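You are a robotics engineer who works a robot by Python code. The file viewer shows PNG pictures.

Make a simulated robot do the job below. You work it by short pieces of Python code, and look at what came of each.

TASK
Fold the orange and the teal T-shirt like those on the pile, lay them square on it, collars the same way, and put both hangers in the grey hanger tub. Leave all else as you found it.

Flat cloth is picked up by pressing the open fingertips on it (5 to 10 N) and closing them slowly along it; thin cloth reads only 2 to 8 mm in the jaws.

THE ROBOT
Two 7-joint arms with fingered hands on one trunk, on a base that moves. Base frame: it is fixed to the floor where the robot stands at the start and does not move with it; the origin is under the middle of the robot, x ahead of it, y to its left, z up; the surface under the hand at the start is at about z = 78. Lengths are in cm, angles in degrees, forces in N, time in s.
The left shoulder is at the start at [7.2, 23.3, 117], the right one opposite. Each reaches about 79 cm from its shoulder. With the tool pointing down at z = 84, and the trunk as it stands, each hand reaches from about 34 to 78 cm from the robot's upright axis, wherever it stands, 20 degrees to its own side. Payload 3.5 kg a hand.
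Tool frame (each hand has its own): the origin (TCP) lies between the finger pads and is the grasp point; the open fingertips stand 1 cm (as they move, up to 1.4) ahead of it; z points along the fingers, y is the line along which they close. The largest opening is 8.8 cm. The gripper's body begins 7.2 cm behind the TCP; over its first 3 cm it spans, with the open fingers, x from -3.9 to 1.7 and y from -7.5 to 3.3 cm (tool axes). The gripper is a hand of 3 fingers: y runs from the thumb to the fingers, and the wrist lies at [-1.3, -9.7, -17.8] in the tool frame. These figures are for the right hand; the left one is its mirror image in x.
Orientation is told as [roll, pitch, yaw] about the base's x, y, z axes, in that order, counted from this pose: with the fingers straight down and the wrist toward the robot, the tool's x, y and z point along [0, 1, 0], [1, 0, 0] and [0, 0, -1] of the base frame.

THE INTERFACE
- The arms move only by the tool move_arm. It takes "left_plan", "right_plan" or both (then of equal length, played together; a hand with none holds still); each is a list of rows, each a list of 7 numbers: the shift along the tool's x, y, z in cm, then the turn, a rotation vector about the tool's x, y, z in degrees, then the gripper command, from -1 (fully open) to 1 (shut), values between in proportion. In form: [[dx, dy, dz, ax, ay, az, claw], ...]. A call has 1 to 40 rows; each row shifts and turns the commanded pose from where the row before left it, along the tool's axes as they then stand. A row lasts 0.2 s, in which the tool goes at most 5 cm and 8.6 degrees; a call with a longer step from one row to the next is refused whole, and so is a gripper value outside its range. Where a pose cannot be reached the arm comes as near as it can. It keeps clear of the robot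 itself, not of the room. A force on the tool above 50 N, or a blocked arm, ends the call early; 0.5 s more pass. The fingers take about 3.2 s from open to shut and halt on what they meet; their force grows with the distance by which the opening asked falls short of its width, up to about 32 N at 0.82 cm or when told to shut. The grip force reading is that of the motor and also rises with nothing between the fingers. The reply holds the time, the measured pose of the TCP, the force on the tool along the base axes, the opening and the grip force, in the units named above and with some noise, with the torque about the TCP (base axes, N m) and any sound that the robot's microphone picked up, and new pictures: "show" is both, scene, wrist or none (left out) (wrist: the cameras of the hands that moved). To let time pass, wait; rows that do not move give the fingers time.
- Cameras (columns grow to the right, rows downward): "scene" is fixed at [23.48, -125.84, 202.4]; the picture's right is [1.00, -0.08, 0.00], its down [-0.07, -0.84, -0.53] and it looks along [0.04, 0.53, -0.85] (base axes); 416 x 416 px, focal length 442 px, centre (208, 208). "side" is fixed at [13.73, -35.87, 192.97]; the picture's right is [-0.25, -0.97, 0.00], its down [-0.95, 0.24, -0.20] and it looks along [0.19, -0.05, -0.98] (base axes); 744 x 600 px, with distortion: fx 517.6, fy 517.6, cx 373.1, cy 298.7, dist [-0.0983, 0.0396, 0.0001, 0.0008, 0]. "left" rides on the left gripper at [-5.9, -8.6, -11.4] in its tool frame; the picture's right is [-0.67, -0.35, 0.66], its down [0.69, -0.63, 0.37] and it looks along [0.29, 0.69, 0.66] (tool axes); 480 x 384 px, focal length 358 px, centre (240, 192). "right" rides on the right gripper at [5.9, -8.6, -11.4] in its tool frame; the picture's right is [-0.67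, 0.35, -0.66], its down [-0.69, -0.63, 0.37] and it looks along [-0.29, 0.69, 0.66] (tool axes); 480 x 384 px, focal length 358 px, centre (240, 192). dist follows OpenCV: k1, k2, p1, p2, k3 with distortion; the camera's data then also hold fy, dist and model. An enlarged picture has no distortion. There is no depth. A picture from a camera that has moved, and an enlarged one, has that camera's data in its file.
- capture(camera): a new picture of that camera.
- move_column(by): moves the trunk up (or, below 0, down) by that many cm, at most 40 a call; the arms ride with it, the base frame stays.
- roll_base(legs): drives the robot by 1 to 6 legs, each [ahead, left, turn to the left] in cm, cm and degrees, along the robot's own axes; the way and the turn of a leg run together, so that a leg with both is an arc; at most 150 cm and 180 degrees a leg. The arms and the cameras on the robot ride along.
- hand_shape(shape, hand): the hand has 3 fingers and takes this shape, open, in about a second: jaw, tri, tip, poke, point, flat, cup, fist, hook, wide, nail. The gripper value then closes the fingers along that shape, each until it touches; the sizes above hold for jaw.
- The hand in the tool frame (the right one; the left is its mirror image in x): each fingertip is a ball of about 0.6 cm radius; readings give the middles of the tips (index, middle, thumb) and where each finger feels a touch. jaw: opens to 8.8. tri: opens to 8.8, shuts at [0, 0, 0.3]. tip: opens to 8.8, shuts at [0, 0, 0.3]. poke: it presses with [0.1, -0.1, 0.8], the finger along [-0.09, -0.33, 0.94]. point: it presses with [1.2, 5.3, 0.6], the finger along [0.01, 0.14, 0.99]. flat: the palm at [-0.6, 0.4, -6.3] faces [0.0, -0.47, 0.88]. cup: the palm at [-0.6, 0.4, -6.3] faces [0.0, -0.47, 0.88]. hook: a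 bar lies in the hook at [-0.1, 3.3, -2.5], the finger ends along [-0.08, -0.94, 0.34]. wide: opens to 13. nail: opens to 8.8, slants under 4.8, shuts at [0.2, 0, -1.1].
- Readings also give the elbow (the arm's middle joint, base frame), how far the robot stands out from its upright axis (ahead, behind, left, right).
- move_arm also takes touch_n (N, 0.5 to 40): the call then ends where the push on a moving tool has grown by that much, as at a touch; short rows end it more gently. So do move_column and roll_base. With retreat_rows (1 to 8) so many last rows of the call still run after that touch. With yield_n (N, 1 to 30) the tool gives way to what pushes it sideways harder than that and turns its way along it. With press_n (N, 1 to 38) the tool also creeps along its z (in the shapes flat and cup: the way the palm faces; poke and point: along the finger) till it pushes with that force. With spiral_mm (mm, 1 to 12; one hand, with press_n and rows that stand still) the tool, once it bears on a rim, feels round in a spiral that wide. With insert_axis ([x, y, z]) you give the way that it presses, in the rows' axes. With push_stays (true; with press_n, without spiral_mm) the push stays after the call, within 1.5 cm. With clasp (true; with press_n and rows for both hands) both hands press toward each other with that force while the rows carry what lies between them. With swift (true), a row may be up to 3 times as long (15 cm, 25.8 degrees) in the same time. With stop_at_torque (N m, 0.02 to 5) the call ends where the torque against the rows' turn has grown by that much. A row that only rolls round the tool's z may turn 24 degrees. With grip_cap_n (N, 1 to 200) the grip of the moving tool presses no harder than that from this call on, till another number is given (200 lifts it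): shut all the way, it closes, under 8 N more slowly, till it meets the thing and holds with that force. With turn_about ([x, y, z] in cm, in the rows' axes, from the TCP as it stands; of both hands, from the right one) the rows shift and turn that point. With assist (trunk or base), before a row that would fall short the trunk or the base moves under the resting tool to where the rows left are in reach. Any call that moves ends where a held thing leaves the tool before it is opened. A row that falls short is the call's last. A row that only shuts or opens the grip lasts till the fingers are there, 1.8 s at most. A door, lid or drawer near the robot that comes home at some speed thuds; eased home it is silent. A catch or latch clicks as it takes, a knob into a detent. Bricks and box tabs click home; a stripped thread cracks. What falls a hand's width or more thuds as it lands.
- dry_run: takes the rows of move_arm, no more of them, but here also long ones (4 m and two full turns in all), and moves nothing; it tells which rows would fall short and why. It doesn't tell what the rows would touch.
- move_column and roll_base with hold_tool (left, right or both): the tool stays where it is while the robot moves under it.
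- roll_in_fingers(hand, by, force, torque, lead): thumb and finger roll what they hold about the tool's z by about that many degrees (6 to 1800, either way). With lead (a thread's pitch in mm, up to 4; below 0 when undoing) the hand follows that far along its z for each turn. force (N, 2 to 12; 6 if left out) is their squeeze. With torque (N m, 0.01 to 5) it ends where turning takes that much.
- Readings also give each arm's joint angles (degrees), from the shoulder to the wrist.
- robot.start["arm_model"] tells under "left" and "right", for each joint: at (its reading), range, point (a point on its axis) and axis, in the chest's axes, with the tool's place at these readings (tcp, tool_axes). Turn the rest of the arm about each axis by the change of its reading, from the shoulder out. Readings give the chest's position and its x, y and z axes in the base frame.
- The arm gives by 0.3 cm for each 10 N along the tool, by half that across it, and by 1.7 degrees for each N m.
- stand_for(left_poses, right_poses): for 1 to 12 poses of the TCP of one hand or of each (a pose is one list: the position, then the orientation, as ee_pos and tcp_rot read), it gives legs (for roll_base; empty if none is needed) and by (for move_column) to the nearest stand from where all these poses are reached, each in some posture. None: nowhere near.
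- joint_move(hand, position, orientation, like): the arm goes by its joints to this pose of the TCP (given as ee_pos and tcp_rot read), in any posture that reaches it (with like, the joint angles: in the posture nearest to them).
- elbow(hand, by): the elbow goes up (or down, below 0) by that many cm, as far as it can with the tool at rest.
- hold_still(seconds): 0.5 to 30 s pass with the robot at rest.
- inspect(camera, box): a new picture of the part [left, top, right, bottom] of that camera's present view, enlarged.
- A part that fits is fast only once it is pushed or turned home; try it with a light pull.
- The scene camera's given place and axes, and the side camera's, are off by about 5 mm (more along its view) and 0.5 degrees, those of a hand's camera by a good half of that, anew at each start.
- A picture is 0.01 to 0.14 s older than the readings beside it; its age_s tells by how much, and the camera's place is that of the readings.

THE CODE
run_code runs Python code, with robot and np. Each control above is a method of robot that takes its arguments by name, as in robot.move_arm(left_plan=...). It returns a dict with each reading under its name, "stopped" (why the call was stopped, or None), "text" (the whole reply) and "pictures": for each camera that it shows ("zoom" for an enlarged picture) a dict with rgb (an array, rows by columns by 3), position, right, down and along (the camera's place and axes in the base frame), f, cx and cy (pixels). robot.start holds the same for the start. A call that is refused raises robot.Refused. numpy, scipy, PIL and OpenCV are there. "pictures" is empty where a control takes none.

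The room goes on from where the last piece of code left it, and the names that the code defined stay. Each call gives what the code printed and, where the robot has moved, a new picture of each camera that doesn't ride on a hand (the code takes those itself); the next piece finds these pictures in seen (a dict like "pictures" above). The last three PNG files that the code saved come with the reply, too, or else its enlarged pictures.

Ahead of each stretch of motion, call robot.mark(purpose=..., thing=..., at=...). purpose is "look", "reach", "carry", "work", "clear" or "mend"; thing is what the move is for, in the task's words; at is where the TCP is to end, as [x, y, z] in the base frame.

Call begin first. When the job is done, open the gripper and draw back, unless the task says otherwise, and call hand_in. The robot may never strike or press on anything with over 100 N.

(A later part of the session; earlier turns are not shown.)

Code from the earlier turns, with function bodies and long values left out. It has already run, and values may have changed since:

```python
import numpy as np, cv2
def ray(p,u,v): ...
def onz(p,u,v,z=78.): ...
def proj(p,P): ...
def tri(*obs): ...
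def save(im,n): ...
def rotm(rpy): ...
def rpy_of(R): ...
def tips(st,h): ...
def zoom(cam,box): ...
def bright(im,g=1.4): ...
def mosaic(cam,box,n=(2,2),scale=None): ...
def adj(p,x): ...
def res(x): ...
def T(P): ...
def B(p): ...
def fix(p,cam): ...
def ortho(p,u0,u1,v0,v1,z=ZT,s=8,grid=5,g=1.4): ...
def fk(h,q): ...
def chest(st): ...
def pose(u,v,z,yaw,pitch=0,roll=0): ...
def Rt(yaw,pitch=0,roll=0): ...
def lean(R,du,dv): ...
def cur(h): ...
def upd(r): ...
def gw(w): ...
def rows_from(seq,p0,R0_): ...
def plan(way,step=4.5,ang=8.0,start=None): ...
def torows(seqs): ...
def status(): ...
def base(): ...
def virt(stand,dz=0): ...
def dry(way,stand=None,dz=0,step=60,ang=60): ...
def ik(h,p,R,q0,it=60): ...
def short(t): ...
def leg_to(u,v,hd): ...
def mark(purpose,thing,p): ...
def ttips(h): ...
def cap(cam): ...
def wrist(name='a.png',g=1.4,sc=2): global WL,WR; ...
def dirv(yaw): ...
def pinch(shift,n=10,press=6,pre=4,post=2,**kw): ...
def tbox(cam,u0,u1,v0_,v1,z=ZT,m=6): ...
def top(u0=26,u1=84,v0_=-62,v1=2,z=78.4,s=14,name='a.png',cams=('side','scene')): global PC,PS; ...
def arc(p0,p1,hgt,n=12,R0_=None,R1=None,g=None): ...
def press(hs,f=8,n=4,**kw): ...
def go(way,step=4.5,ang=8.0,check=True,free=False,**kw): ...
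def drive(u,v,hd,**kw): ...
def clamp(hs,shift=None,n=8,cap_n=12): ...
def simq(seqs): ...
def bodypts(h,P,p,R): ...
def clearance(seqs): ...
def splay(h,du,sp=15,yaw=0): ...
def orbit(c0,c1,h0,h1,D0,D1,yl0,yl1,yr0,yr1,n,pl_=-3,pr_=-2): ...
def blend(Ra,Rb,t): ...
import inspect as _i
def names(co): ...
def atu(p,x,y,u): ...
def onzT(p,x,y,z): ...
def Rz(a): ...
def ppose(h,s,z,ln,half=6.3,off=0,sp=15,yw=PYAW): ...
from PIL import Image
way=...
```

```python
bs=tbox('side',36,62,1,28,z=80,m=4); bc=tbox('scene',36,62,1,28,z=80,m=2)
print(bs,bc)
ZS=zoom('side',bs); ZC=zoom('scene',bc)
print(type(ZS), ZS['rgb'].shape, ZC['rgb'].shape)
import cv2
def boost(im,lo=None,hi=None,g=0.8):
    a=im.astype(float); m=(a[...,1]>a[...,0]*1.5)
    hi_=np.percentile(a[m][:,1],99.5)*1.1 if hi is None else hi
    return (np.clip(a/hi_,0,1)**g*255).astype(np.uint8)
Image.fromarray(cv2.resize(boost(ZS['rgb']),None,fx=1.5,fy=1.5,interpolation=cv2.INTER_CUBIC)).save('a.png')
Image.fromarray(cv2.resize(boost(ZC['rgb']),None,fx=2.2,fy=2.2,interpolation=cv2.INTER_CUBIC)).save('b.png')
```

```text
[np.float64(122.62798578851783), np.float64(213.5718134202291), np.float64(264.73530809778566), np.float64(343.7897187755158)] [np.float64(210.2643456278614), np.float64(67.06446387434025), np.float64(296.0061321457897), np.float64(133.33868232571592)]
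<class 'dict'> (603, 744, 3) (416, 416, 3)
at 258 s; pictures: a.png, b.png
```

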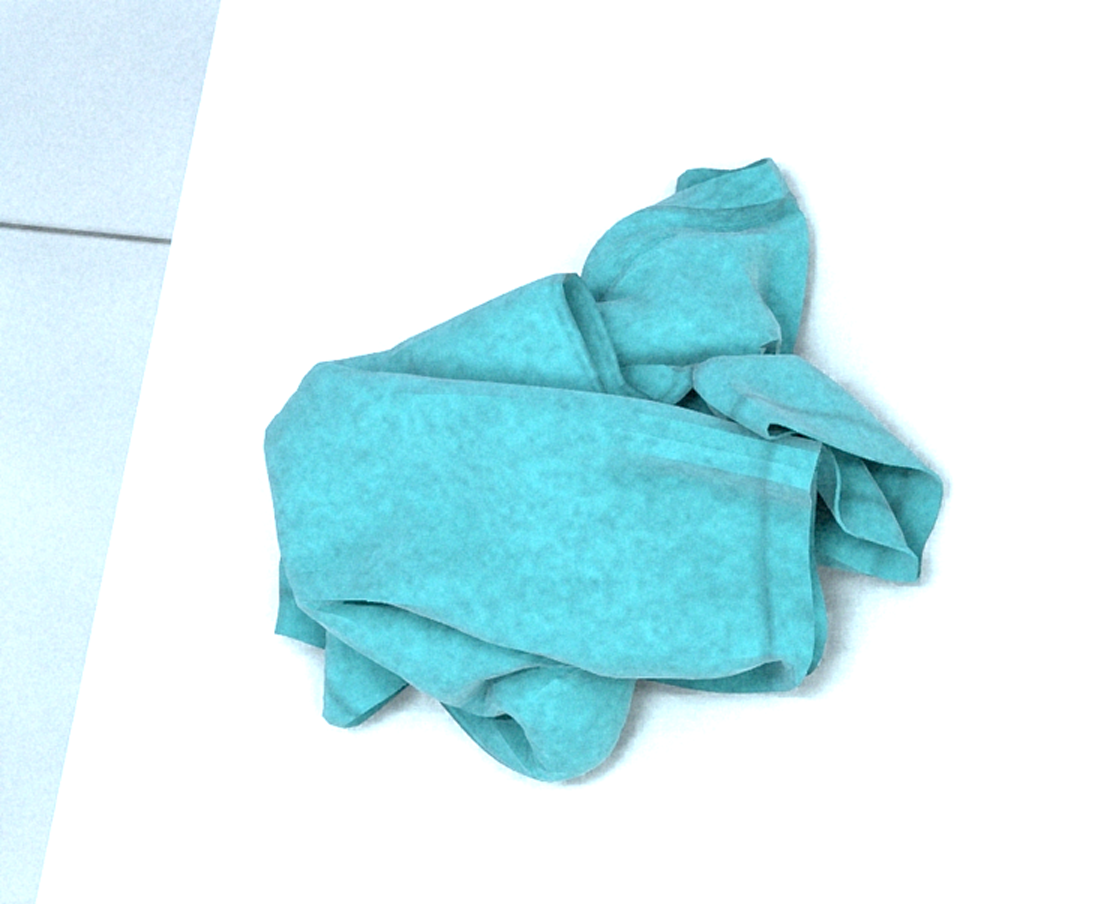

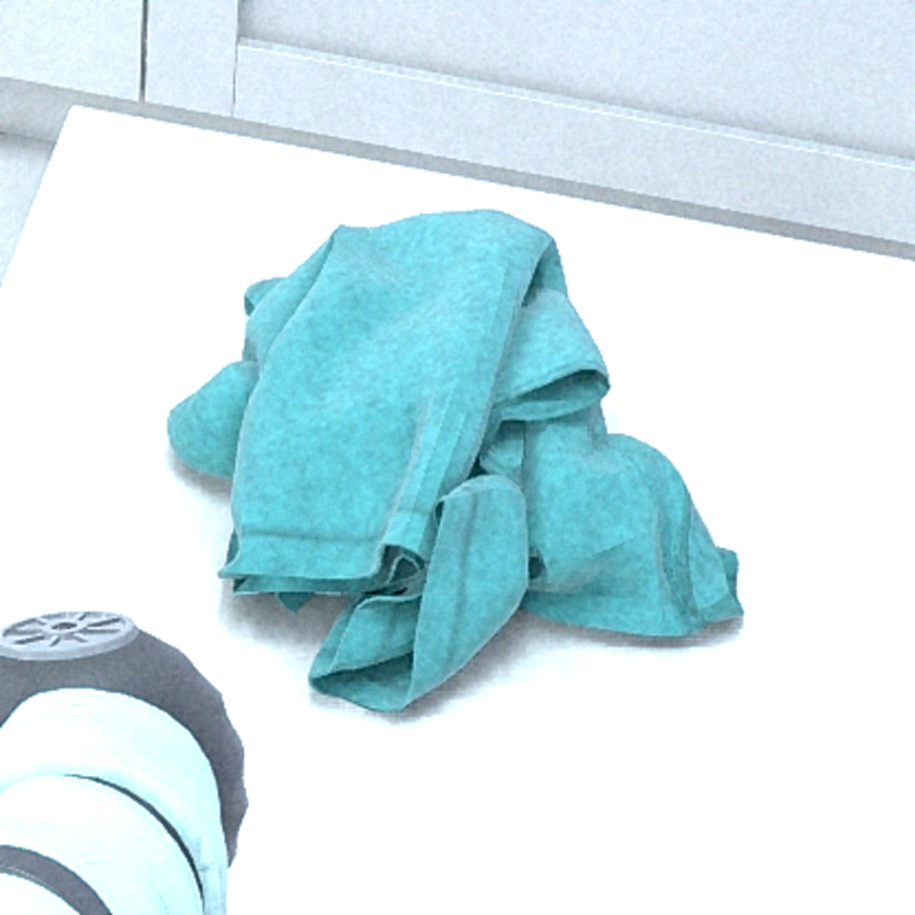

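```python
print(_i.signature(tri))
def tri2(a,b):
    o=tri((ZS,a[0]/1.5,a[1]/1.5),(ZC,b[0]/2.2,b[1]/2.2))
    return o
for nm,a,b in [('c1 seam',(815,468),(405,548)),('c1 near',(812,495),(385,546)),('hem near end',(800,685),(222,573)),('stitch near',(772,660),(238,533)),
  ('c2',(770,428),(440,500)),('loop top R',(940,478),(410,703)),('loop bot',(920,580),(310,680)),('inner',(838,533),(362,598)),('loop back',(700,368),(478,478)),('cuff',(572,275),(608,378)),('collar tip',(770,160),(742,612)),('band left',(320,365),(500,212)),('band kink',(300,602),(338,228))]:
    o=tri2(a,b)
    if isinstance(o,tuple): print(nm,np.round(T(o[0]),1),np.round(o[1],2))
    else: print(nm,np.round(T(o),1))
```

```text
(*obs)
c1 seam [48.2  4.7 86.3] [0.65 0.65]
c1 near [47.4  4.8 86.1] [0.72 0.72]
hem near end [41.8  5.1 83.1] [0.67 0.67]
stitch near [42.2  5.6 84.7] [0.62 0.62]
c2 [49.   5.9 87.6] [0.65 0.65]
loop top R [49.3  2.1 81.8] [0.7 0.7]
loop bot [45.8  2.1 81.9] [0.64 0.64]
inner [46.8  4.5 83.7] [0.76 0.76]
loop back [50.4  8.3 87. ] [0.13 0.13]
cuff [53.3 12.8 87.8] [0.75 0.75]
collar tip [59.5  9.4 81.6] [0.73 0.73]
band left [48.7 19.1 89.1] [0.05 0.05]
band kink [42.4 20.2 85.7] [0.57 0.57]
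at 258 s; pictures: none, as the robot has not moved
```

```python
print(names(zoom.__code__),names(cap.__code__),names(top.__code__))
ZS=fix(ZS,'side'); ZC=fix(ZC,'scene')
for nm,a,b in [('c1 seam',(815,468),(405,548)),('c1 near',(812,495),(385,546)),('hem near end',(800,685),(222,573)),('stitch near',(772,660),(238,533)),
  ('c2',(770,428),(440,500)),('loop top R',(940,478),(410,703)),('loop bot',(920,580),(310,680)),('inner',(838,533),(362,598)),('loop back',(700,368),(478,478)),('cuff',(572,275),(608,378)),('collar tip',(770,160),(742,612)),('band left',(320,365),(500,212)),('band kink',(300,602),(338,228))]:
    o=tri2(a,b); print(nm,np.round(T(o[0]),1),np.round(o[1],2))
```

```text
{'robot', 'int'} {'robot', 'fix'} {'PC', 'int', 'np', 'save', 'ortho', 'tbox', 'mosaic', 'PS', 'fix'}
c1 seam [48.3  5.4 83.6] [0.02 0.02]
c1 near [47.6  5.4 83.4] [0.1 0.1]
hem near end [41.9  5.8 80.2] [0.07 0.07]
stitch near [42.3  6.3 81.8] [0.01 0.01]
c2 [49.2  6.6 84.9] [0.02 0.02]
loop top R [49.4  2.6 79. ] [0.07 0.07]
loop bot [45.9  2.7 79.1] [0.02 0.02]
inner [46.9  5.2 80.9] [0.14 0.14]
loop back [50.6  9.  84.3] [0.53 0.53]
cuff [53.5 13.7 85. ] [0.07 0.07]
collar tip [59.8 10.1 78.8] [0.02 0.02]
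band left [48.9 20.1 86.2] [0.64 0.64]
band kink [42.4 21.3 82.5] [0.08 0.08]
at 258 s; pictures: none, as the robot has not moved
```

```python
def zoomf(cam,box): return fix(zoom(cam,box),cam)
w={'right':[(np.array([50,2,94.]),Rt(100,-10),gw(4))],'left':[(np.array([47,24,100.]),Rt(0,-4),gw(4))]}
print(short(dry(w,stand=(-2,13,0),step=10,ang=20)))
w={'right':[(np.array([50,2,94.]),Rt(100,-10),gw(4)),(np.array([50.5,7,84.]),Rt(115,0),gw(4)),(np.array([50.5,7,84.]),Rt(115,20),gw(4)),(np.array([50.5,7,84.]),Rt(115,-30),gw(4))]}
print(short(dry(w,stand=(-2,13,0),step=10,ang=20)))
print(np.round(Rt(100,-10),2))
```

```text
every row is in reach
every row is in reach
[[-0.98 -0.17 -0.03]
 [-0.17  0.97  0.17]
 [ 0.    0.17 -0.98]]
at 258 s; pictures: scene, side
```

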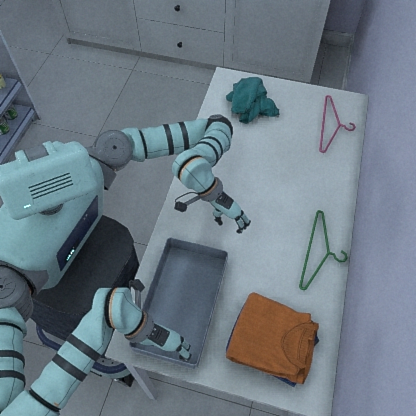

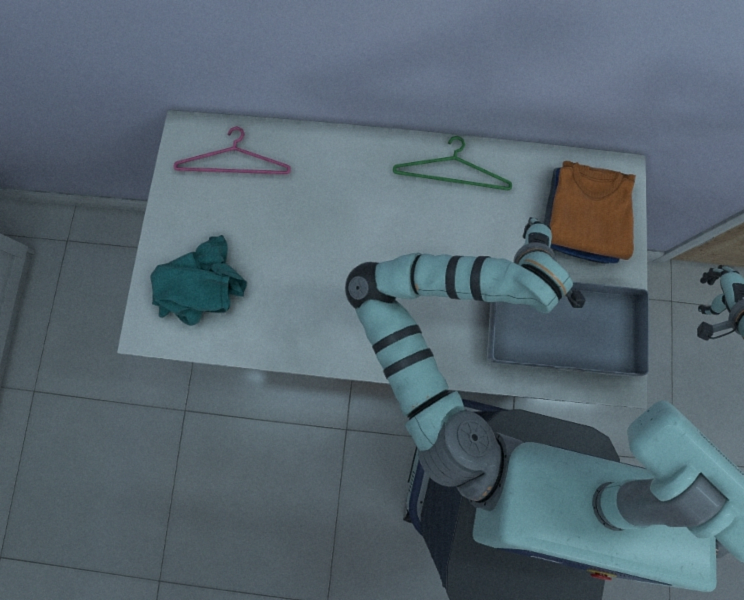

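```python
mark('reach','teal T-shirt',np.array([50.5,7,84]))
r=drive(-2,13,0)
assert not r['stopped']
way={'right':[(np.array([49.5,4.5,91.5]),Rt(105,0),gw(3.5))],'left':[(np.array([47,25,98.]),Rt(0,-4),gw(3.5))]}
print(clearance(plan(way)))
r=go(way)
status()
wrist('b.png')
```

```text
drive [-13.1  77.3   8.3] None [-2.35 11.9   0.31]
arm gap min 15.1 at row 14/14; lowest link z 96.0; ik err 0.01 0.00 end q [  75.   50.  -35.  129.  106. -143.  126.] [ 81.  50. -51.  90. 137. -94. -22.]
15.073086928703956
   ["left joints allow a turn about the tool's z of: [130.0, -40.0]", "right joints allow a turn about the tool's z of: [190.0, -40.0]", 'stops so far: 1, the hardest at 55 N']
  left p [47.09 25.11 97.91] rpy [ 0. -4.  0.] F [-0.8  0.9  0.9] w 3.7 gf 0.0 q [78, 53, -38, 129, 105, -138, 126] elb [ 33.  52. 103.]
  right p [49.68  4.65 91.47] rpy [ -0.  -0. 105.] F [-1.9 -0.1 -0.4] w 3.63 gf 0.1 q [81, 50, -50, 91, 137, -94, -21] elb [ 34. -26. 103.]
at 266 s; pictures: scene, side, b.png
```

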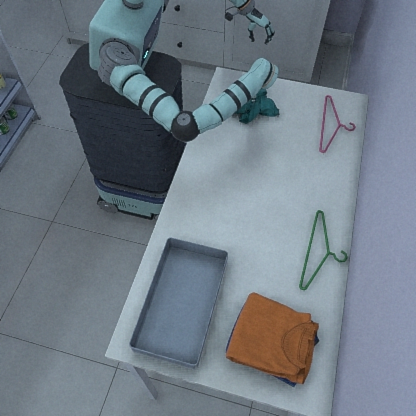

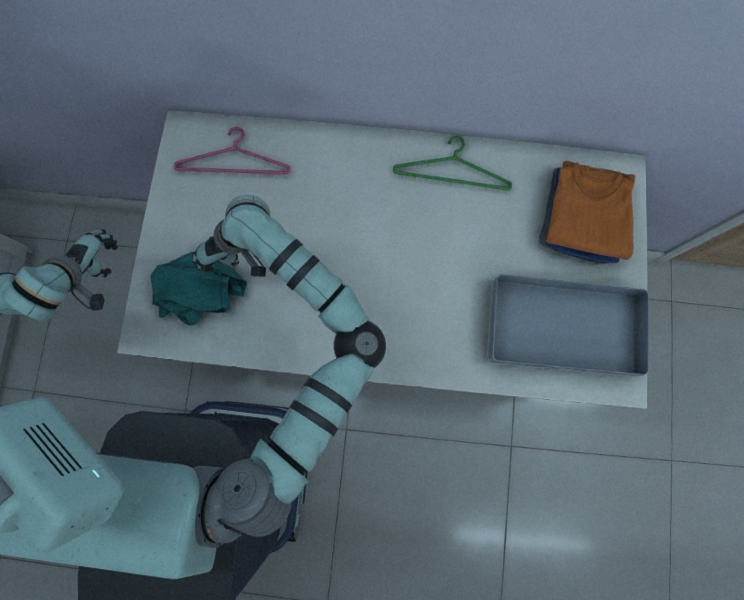

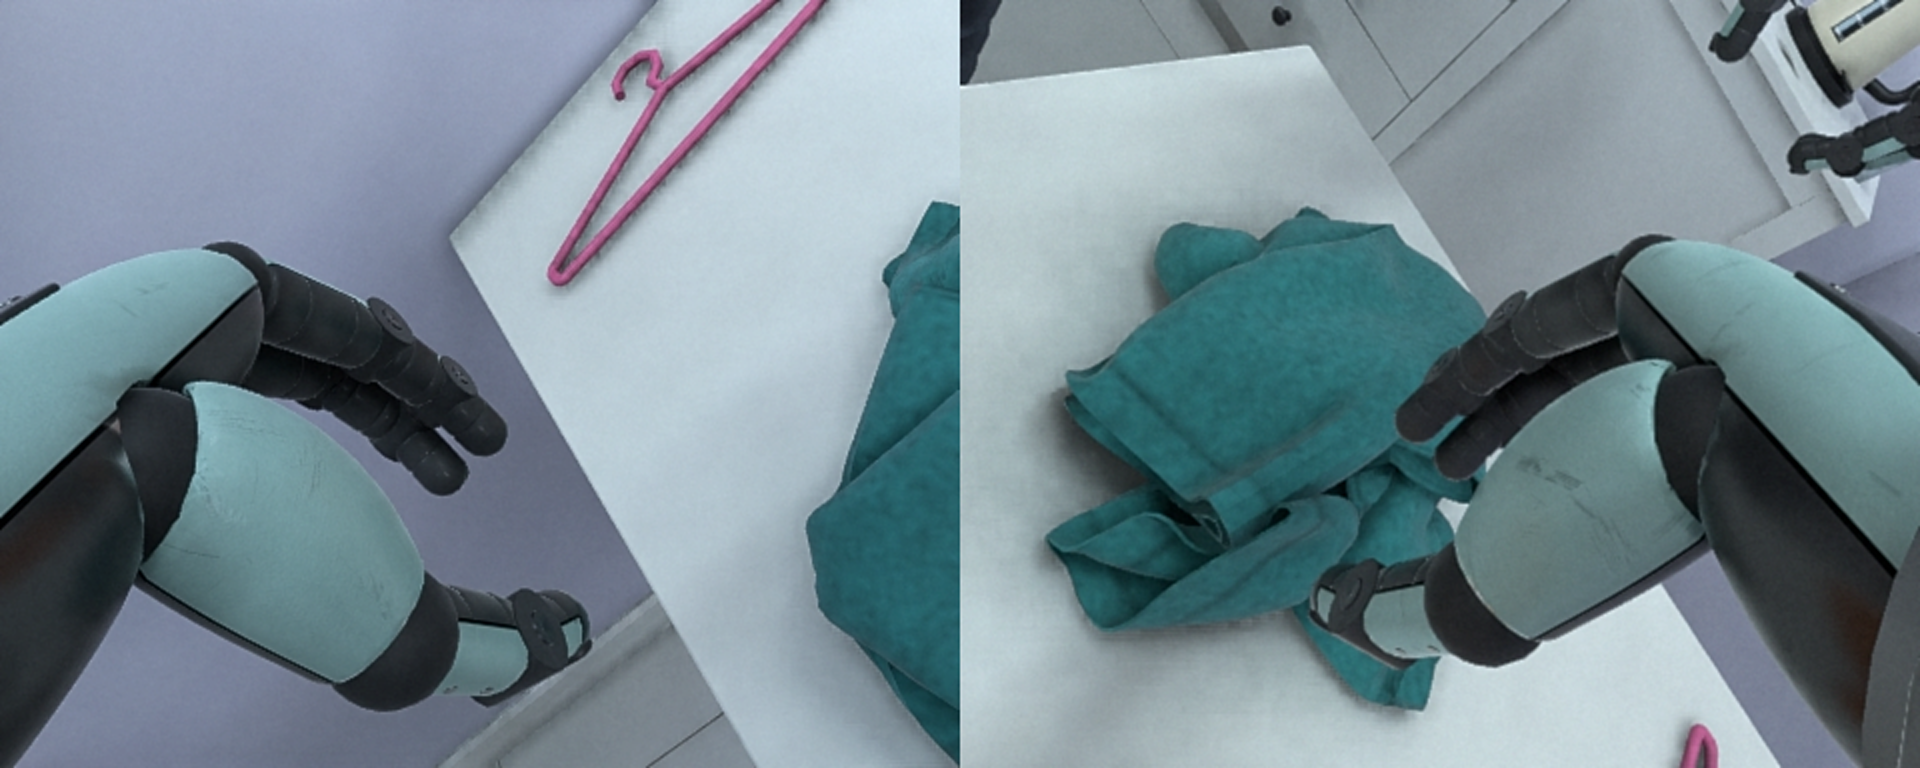

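```python
ZR=zoom('right',[30,180,230,340])
print(ZR['rgb'].shape)
Image.fromarray(cv2.resize(boost(ZR['rgb'],g=0.7),None,fx=2.4,fy=2.4,interpolation=cv2.INTER_CUBIC)).save('a.png')
```

```text
(384, 480, 3)
at 266 s; pictures: a.png
```

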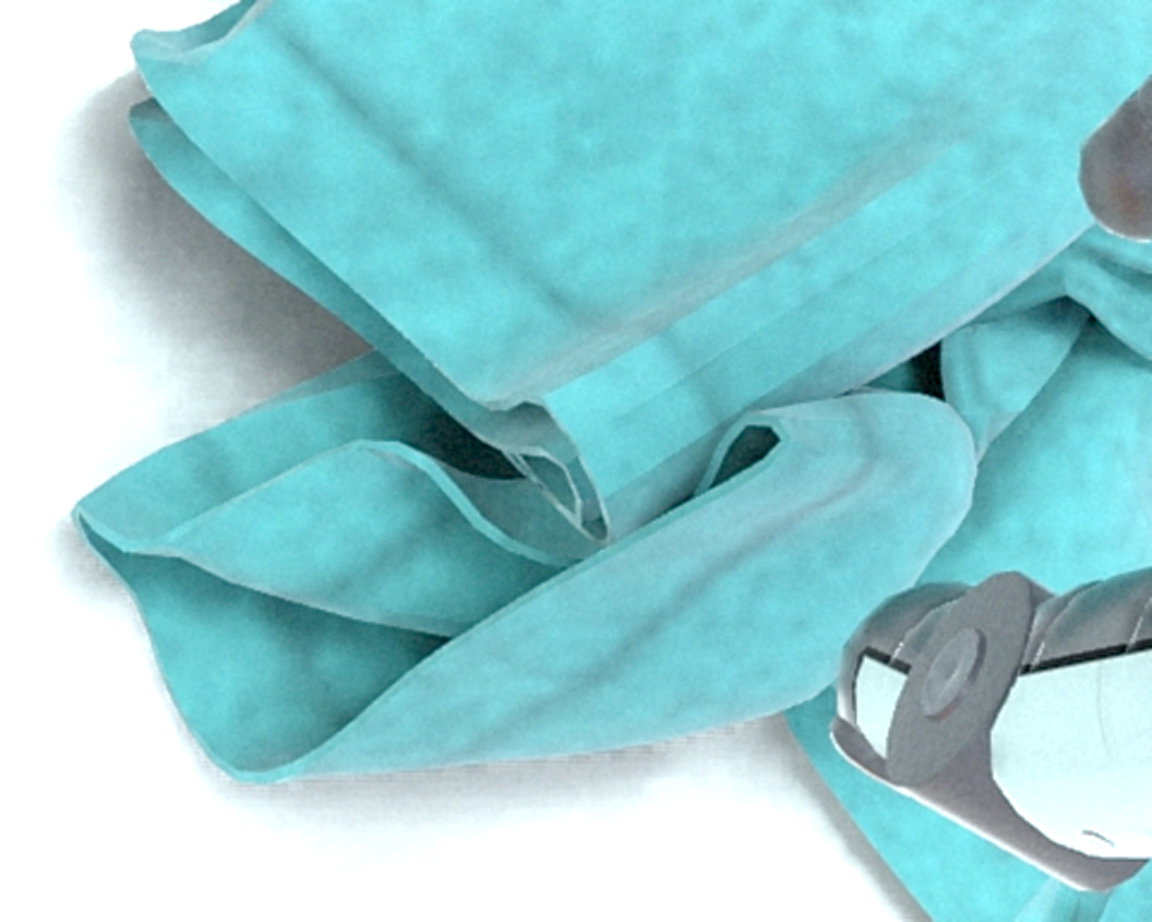

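```python
ZR2=zoom('right',[40,150,140,230])
ZR3=zoom('right',[60,80,260,240])
ZS2=zoomf('side',tbox('side',38,47,3,14,z=81,m=3))
im=[cv2.resize(boost(z['rgb'],g=0.7),(960,768),interpolation=cv2.INTER_CUBIC) for z in (ZR2,ZR3)]
Image.fromarray(np.hstack(im)).save('a.png')
Image.fromarray(boost(ZS2['rgb'],g=0.7)).save('b.png')
```

```text
at 266 s; pictures: a.png, b.png
```

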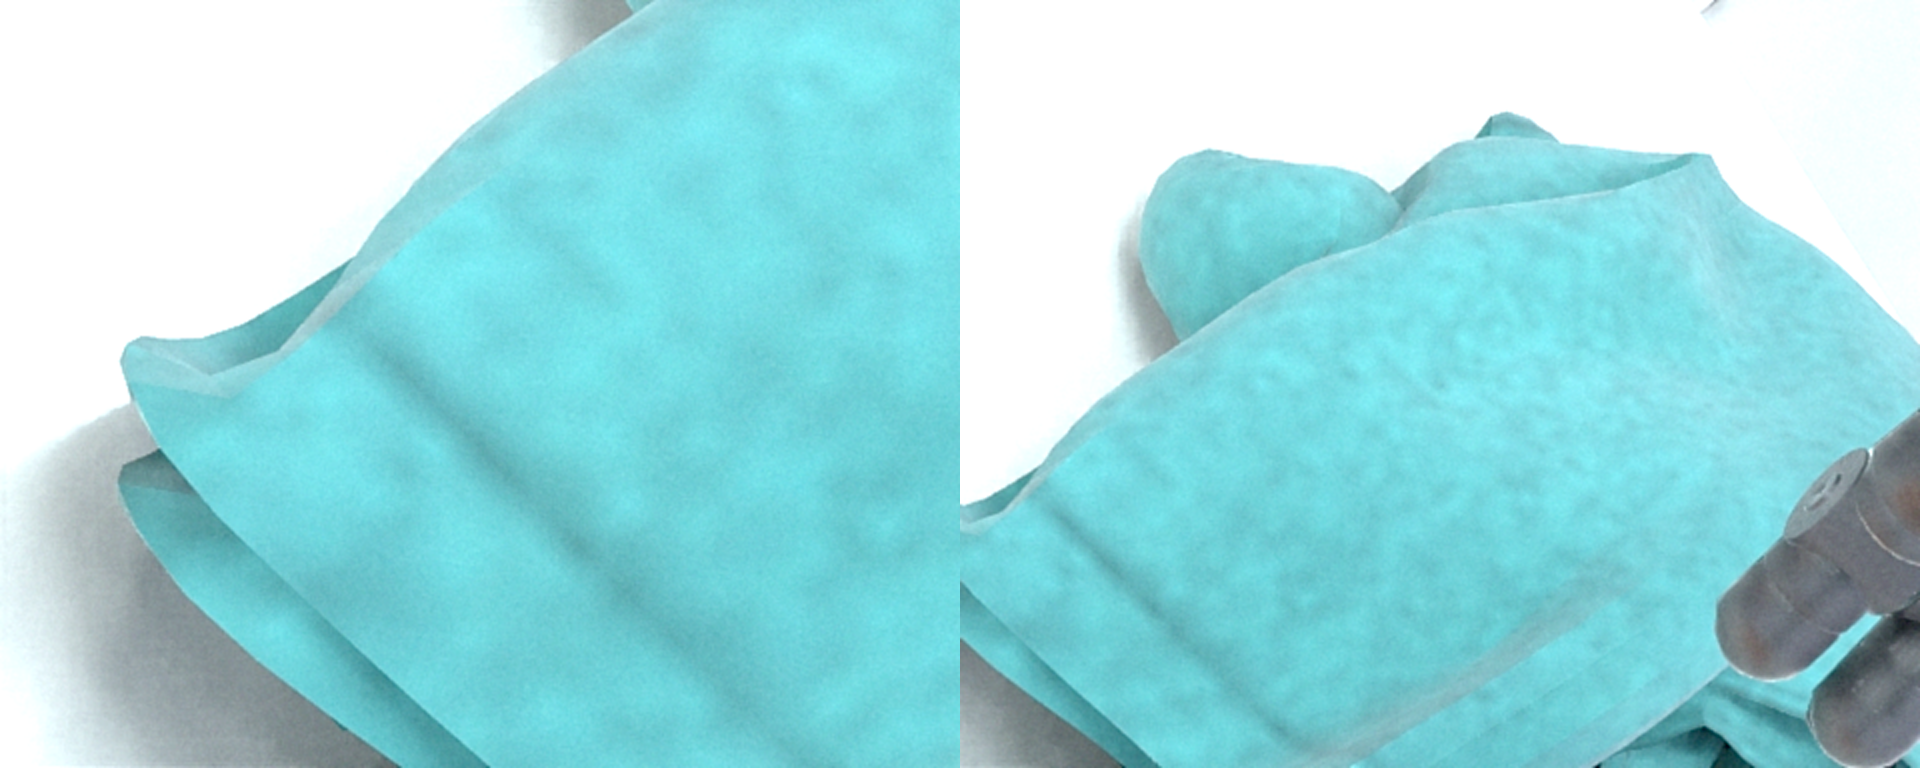

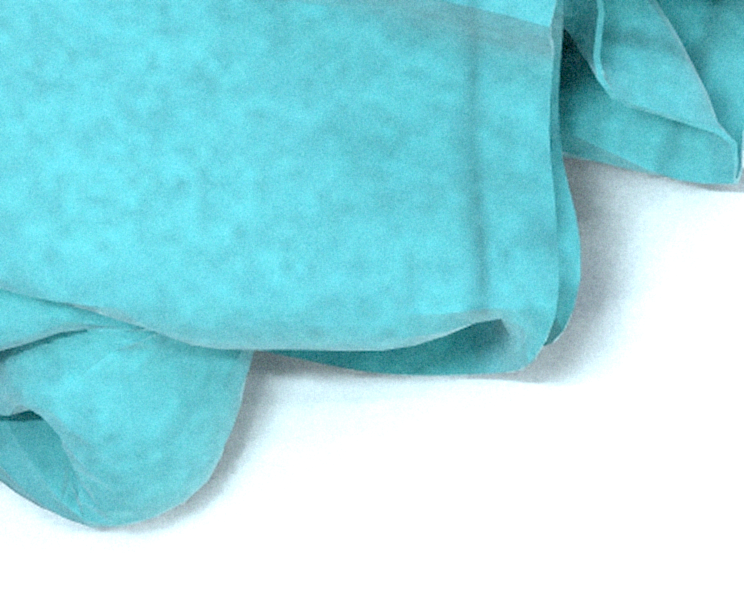

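```python
def enh(im,box,sc,g=1.0):
    a=im[box[1]:box[3],box[0]:box[2],1].astype(float)
    m=im[box[1]:box[3],box[0]:box[2],1]>im[box[1]:box[3],box[0]:box[2],0]*1.4
    lo,hi=np.percentile(a[m],0.5),np.percentile(a[m],99.7)
    a=np.clip((a-lo)/(hi-lo),0,1)**g*255
    return cv2.resize(cv2.GaussianBlur(a,(0,0),0.6).astype(np.uint8),None,fx=sc,fy=sc,interpolation=cv2.INTER_CUBIC)
Image.fromarray(enh(ZS['rgb'],(240,90,570,320),4)).save('a.png')
Image.fromarray(enh(ZC['rgb'],(190,100,350,300),5)).save('b.png')
Image.fromarray(enh(ZS['rgb'],(170,370,440,530),4)).save('c.png')
```

```text
at 266 s; pictures: a.png, b.png, c.png
```

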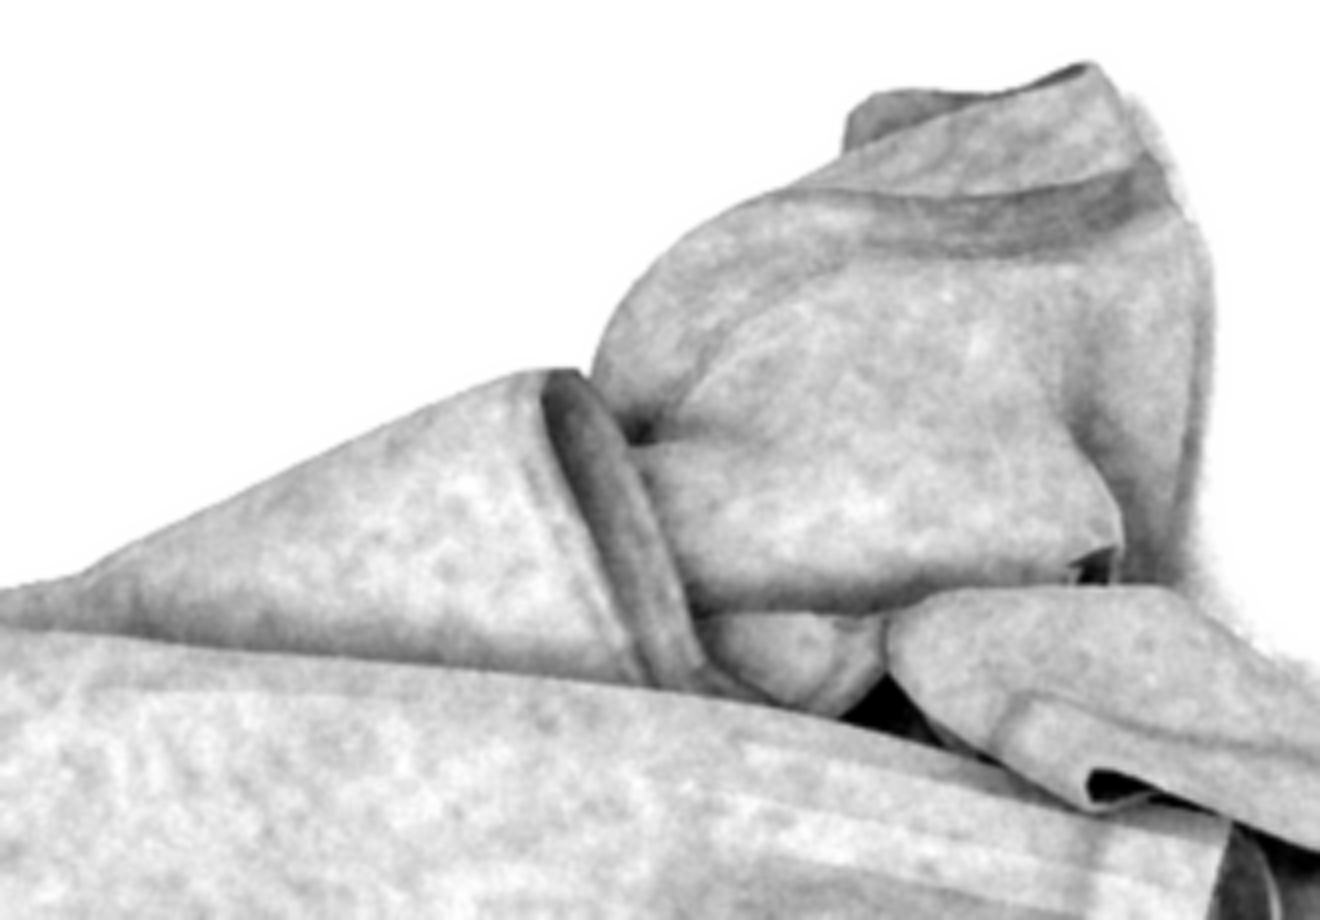

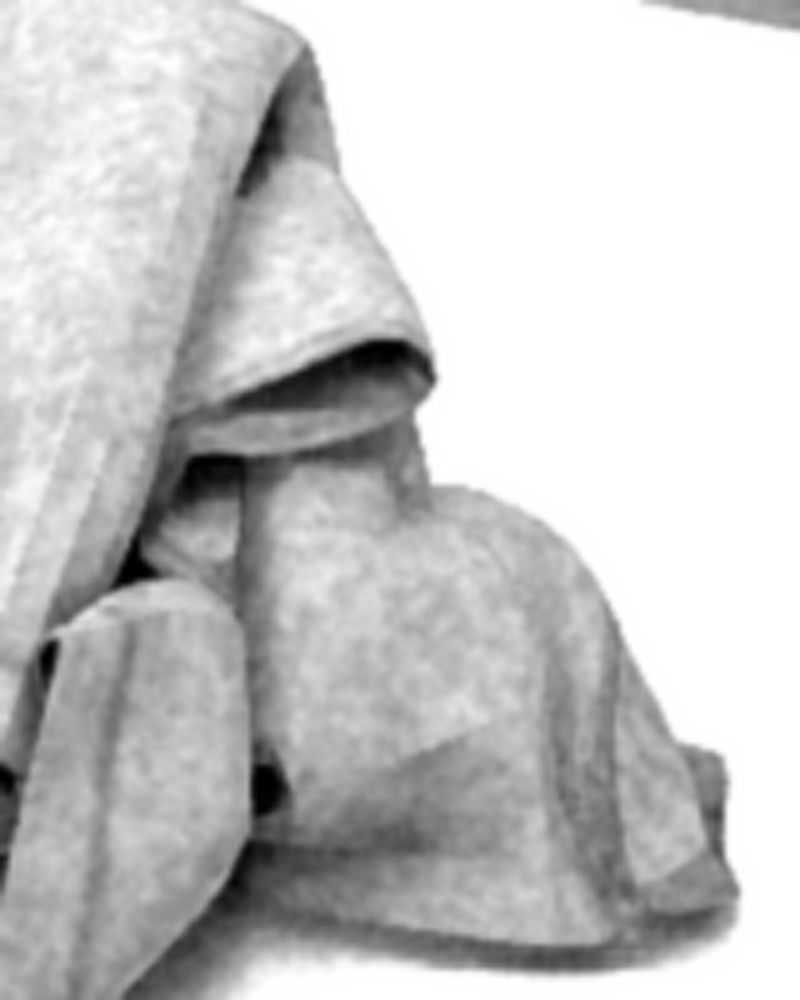

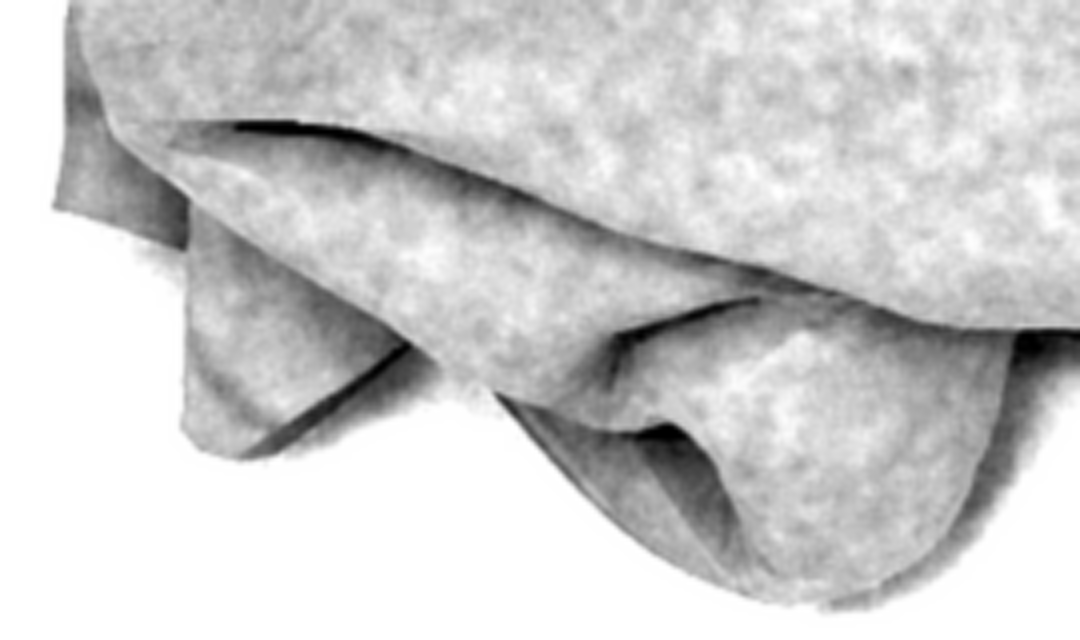

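```python
mark('reach','teal T-shirt',np.array([41,22,80]))
way={'left':[(np.array([42,26.5,88.]),Rt(-75,-3),gw(3.2))]}
print(short(dry(way)))
way['right']=[(None,None,None)]
del way['right']
r=go(way)
status()
wrist('b.png')
```

```text
every row is in reach
   ["left joints allow a turn about the tool's z of: [80.0, -100.0]", 'stops so far: 1, the hardest at 55 N']
  left p [42.06 26.57 88.  ] rpy [  0.  -4. -75.] F [-0.5  0.5  2.1] w 3.29 gf 0.2 q [41, 36, -5, 123, 116, -121, 21] elb [24. 51. 86.]
  right p [49.65  4.67 91.5 ] rpy [ -0.  -0. 105.] F [-1.5 -0.2  0.2] w 3.63 gf 0.1 q [81, 50, -50, 91, 137, -94, -21] elb [ 34. -26. 103.]
at 269 s; pictures: scene, side, b.png
```

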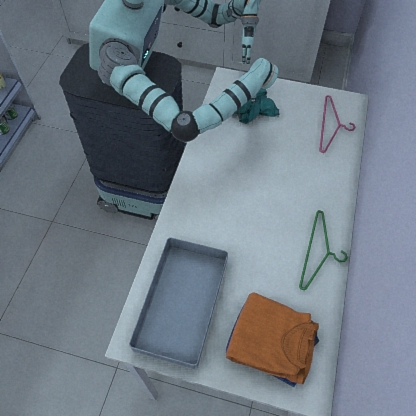

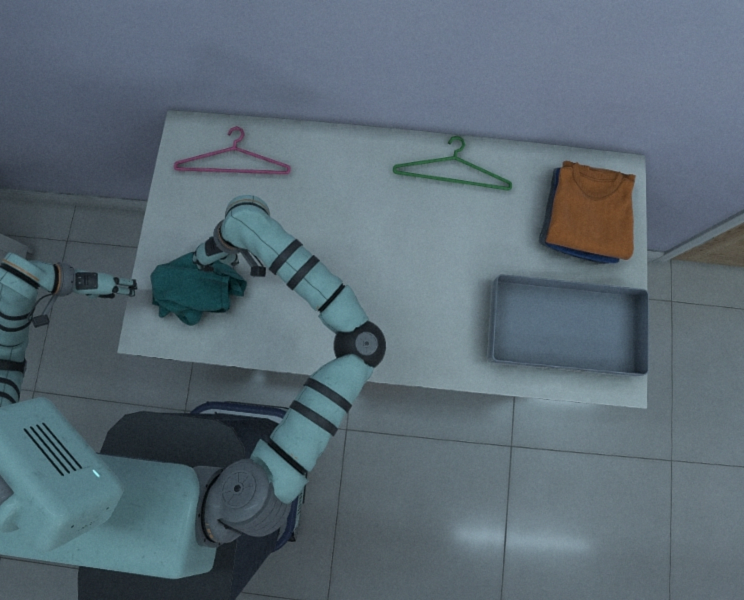

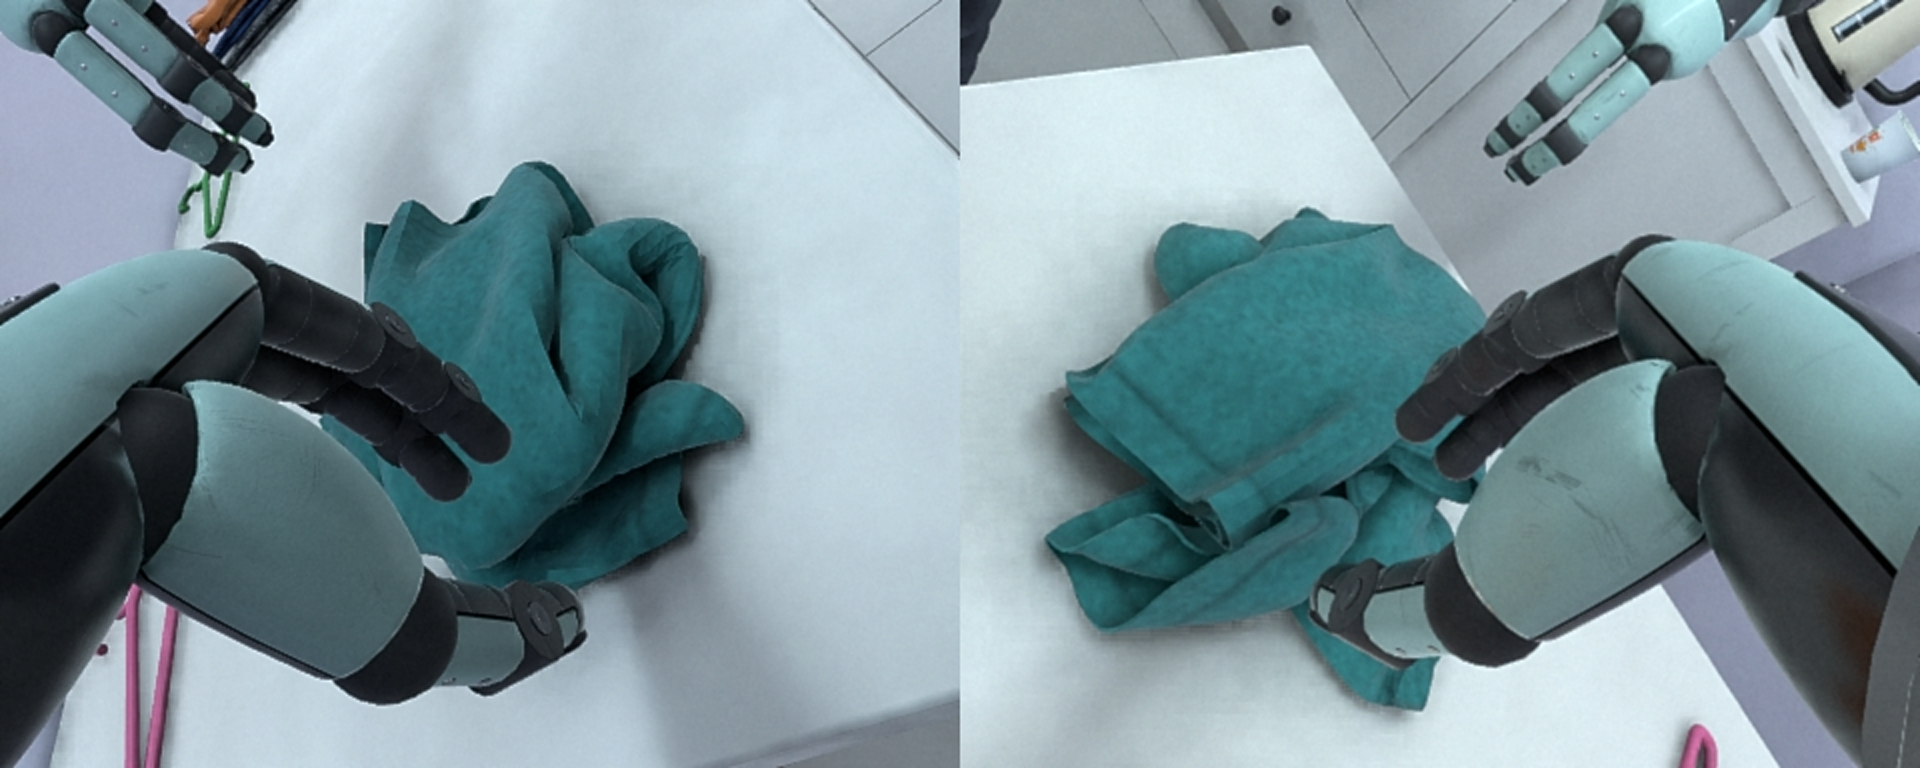

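```python
ZL=zoom('left',[235,175,395,303])
Image.fromarray(cv2.resize(boost(ZL['rgb'],g=0.55),None,fx=2.6,fy=2.6,interpolation=cv2.INTER_CUBIC)).save('a.png')
```

```text
at 269 s; pictures: a.png
```

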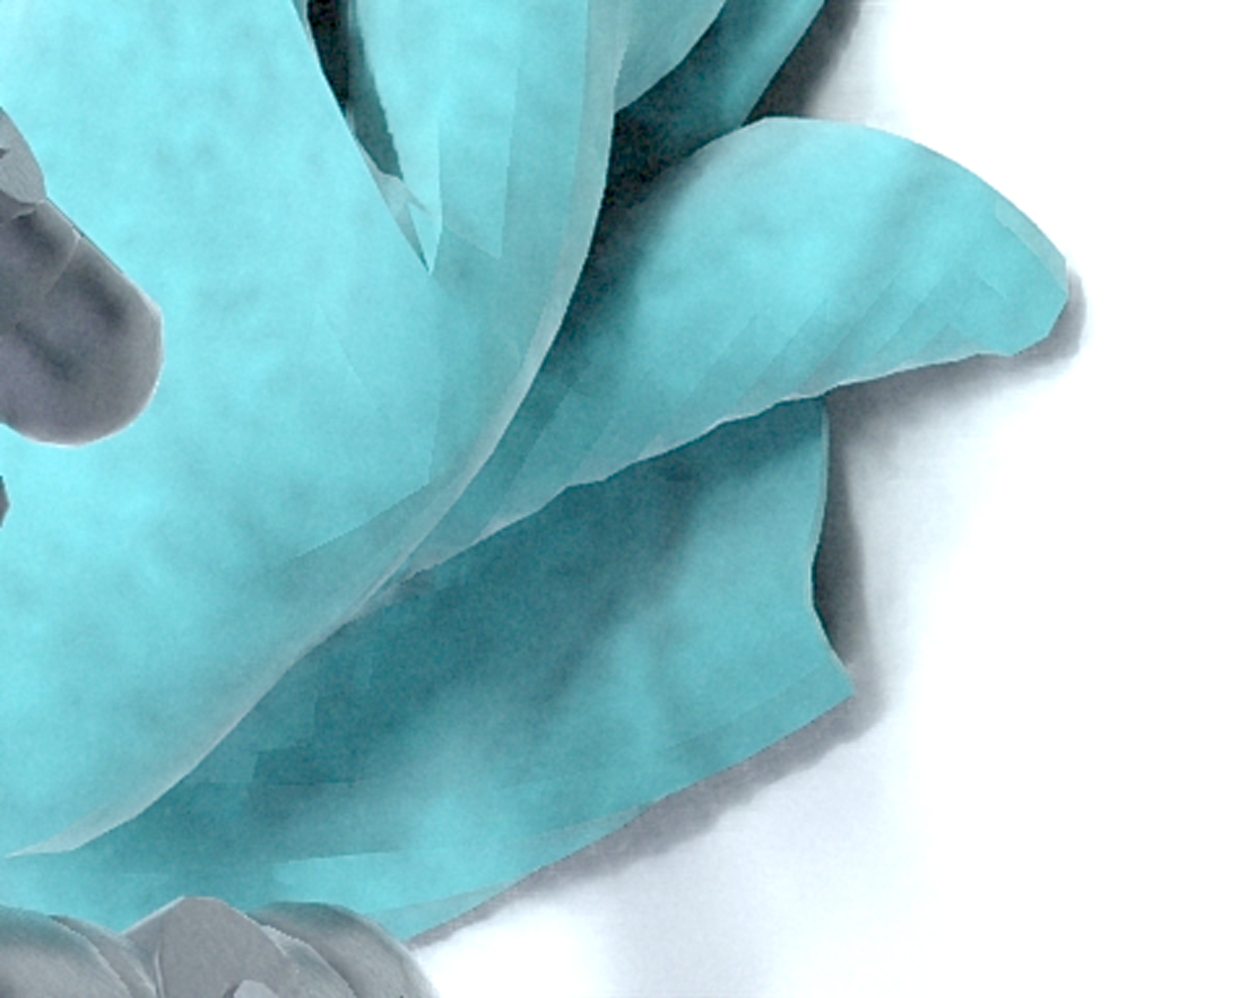

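```python
for nm,a,b in [('B corner',(853,690),(55,205)),('A tip l',(1010,355),(185,425)),('A tip r',(1065,270),(250,455)),('kink',(430,270),(170,148))]:
    o=tri((ZL,a[0]/2.6,a[1]/2.6),(ZS,170+b[0]/4,370+b[1]/4)); print(nm,np.round(T(o[0]),1),np.round(o[1],2))
for nm,a,z in [('B edge',(420,940),78.6),('B edge mid',(640,820),78.6),('B in',(825,400),78.8),('B in2',(815,600),78.8),('A/B border',(600,480),79.3),('A/B border2',(410,570),79.5),('A top',(780,120),81)]:
    print(nm,np.round(onzT(ZL,a[0]/2.6,a[1]/2.6,z),1))
# right cuff with the wrist camera
for nm,a,b in [('c2',(775,420),(770,428)),('loopR',(260,778),(940,478)),('loop bot',(78,515),(920,580)),('c1',(545,405),(815,468)),('fin back',(940,400),(700,368))]:
    o=tri((ZR,a[0]/2.4,a[1]/2.4),(ZS,b[0]/1.5,b[1]/1.5)); print(nm,np.round(T(o[0]),1),np.round(o[1],2))
```

```text
B corner [42.1 23.8 78.5] [0.06 0.06]
A tip l [39.7 21.8 78.4] [0.21 0.21]
A tip r [39.3 21.  78. ] [0.04 0.04]
kink [42.5 20.9 82.3] [0.26 0.26]
B edge [46.6 24.3 78.6]
B edge mid [44.2 24.1 78.6]
B in [41.4 21.5 78.8]
B in2 [42.  23.2 78.8]
A/B border [43.4 21.5 79.3]
A/B border2 [45.3 21.5 79.5]
A top [40.1 20.4 81. ]
c2 [48.8  6.3 85.6] [0.23 0.23]
loopR [48.4  1.3 83.7] [0.03 0.03]
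loop bot [45.6  2.3 80.9] [0.05 0.05]
c1 [47.4  4.3 86.1] [0.41 0.41]
fin back [50.5  9.3 84. ] [0.62 0.62]
at 269 s; pictures: none, as the robot has not moved
```

```python
# points from the enhanced crops
def S_(x,y): return (ZS,240+x/4,90+y/4)
def C_(x,y): return (ZC,190+x/5,100+y/5)
for nm,a,b in [('valley tip',(835,712),(143,545)),('valley',(835,625),(238,520)),('valley2',(700,620),(240,462)),('fin back',(890,650),(175,582)),('fin far',(1160,590),(248,820)),('fin stitch top',(1030,698),(135,622)),('c2',(1090,772),(55,638)),('nook',(1100,560),(270,785)),('band edge',(1000,770),(90,600))]:
    o=tri(S_(*a),C_(*b)); print(nm,np.round(T(o[0]),1),np.round(o[1],2))
for x,y in [(700,690),(840,720),(1000,770),(1225,820)]: print('band edge',np.round(onzT(*S_(x,y),83.3),1))
```

```text
valley tip [50.  10.2 83.5] [0.03 0.03]
valley [51.1 10.3 84.1] [0.23 0.23]
valley2 [51.  12.  83.8] [0.09 0.09]
fin back [50.7  9.6 83.6] [0.13 0.13]
fin far [52.5  7.3 81.2] [0.03 0.03]
fin stitch top [50.3  7.7 84.4] [0.05 0.05]
c2 [49.3  6.6 84.9] [0.01 0.01]
nook [52.7  8.1 81.3] [0.08 0.08]
band edge [49.4  7.9 84.3] [0.13 0.13]
band edge [50.2 12.  83.3]
band edge [50.  10.2 83.3]
band edge [49.5  8.2 83.3]
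band edge [49.2  5.4 83.3]
at 269 s; pictures: none, as the robot has not moved
```

```python
RL_=Rt(-88,-5)
way={'left':[(np.array([43.6,26.3,82.5]),RL_,gw(2.6)),(np.array([43.8,25.4,80.5]),RL_,gw(2.6)),(np.array([43.8,23.7,80.2]),RL_,gw(2.6),2),(np.array([43.8,23.7,79.4]),RL_,gw(2.6),2)]}
r=go(way,step=3)
status(); print(ttips('left'))
wrist('b.png')
```

```text
["left joints allow a turn about the tool's z of: [230.0, -110.0]", 'stops so far: 1, the hardest at 55 N']
  left p [43.76 23.66 79.31] rpy [ -0.  -5. -88.] F [-1.   1.1  1.7] w 2.26 gf 0.0 q [37, 23, -8, 109, 110, -123, -3] elb [22. 45. 82.]
  right p [49.65  4.65 91.49] rpy [ -0.  -0. 105.] F [-1.8  0.2 -0.6] w 3.63 gf 0.1 q [81, 50, -50, 91, 136, -94, -22] elb [ 34. -26. 104.]
[[43.34 21.7  79.11]
 [44.75 21.74 79.09]
 [43.75 25.48 78.8 ]]
at 270 s; pictures: scene, side, b.png
```

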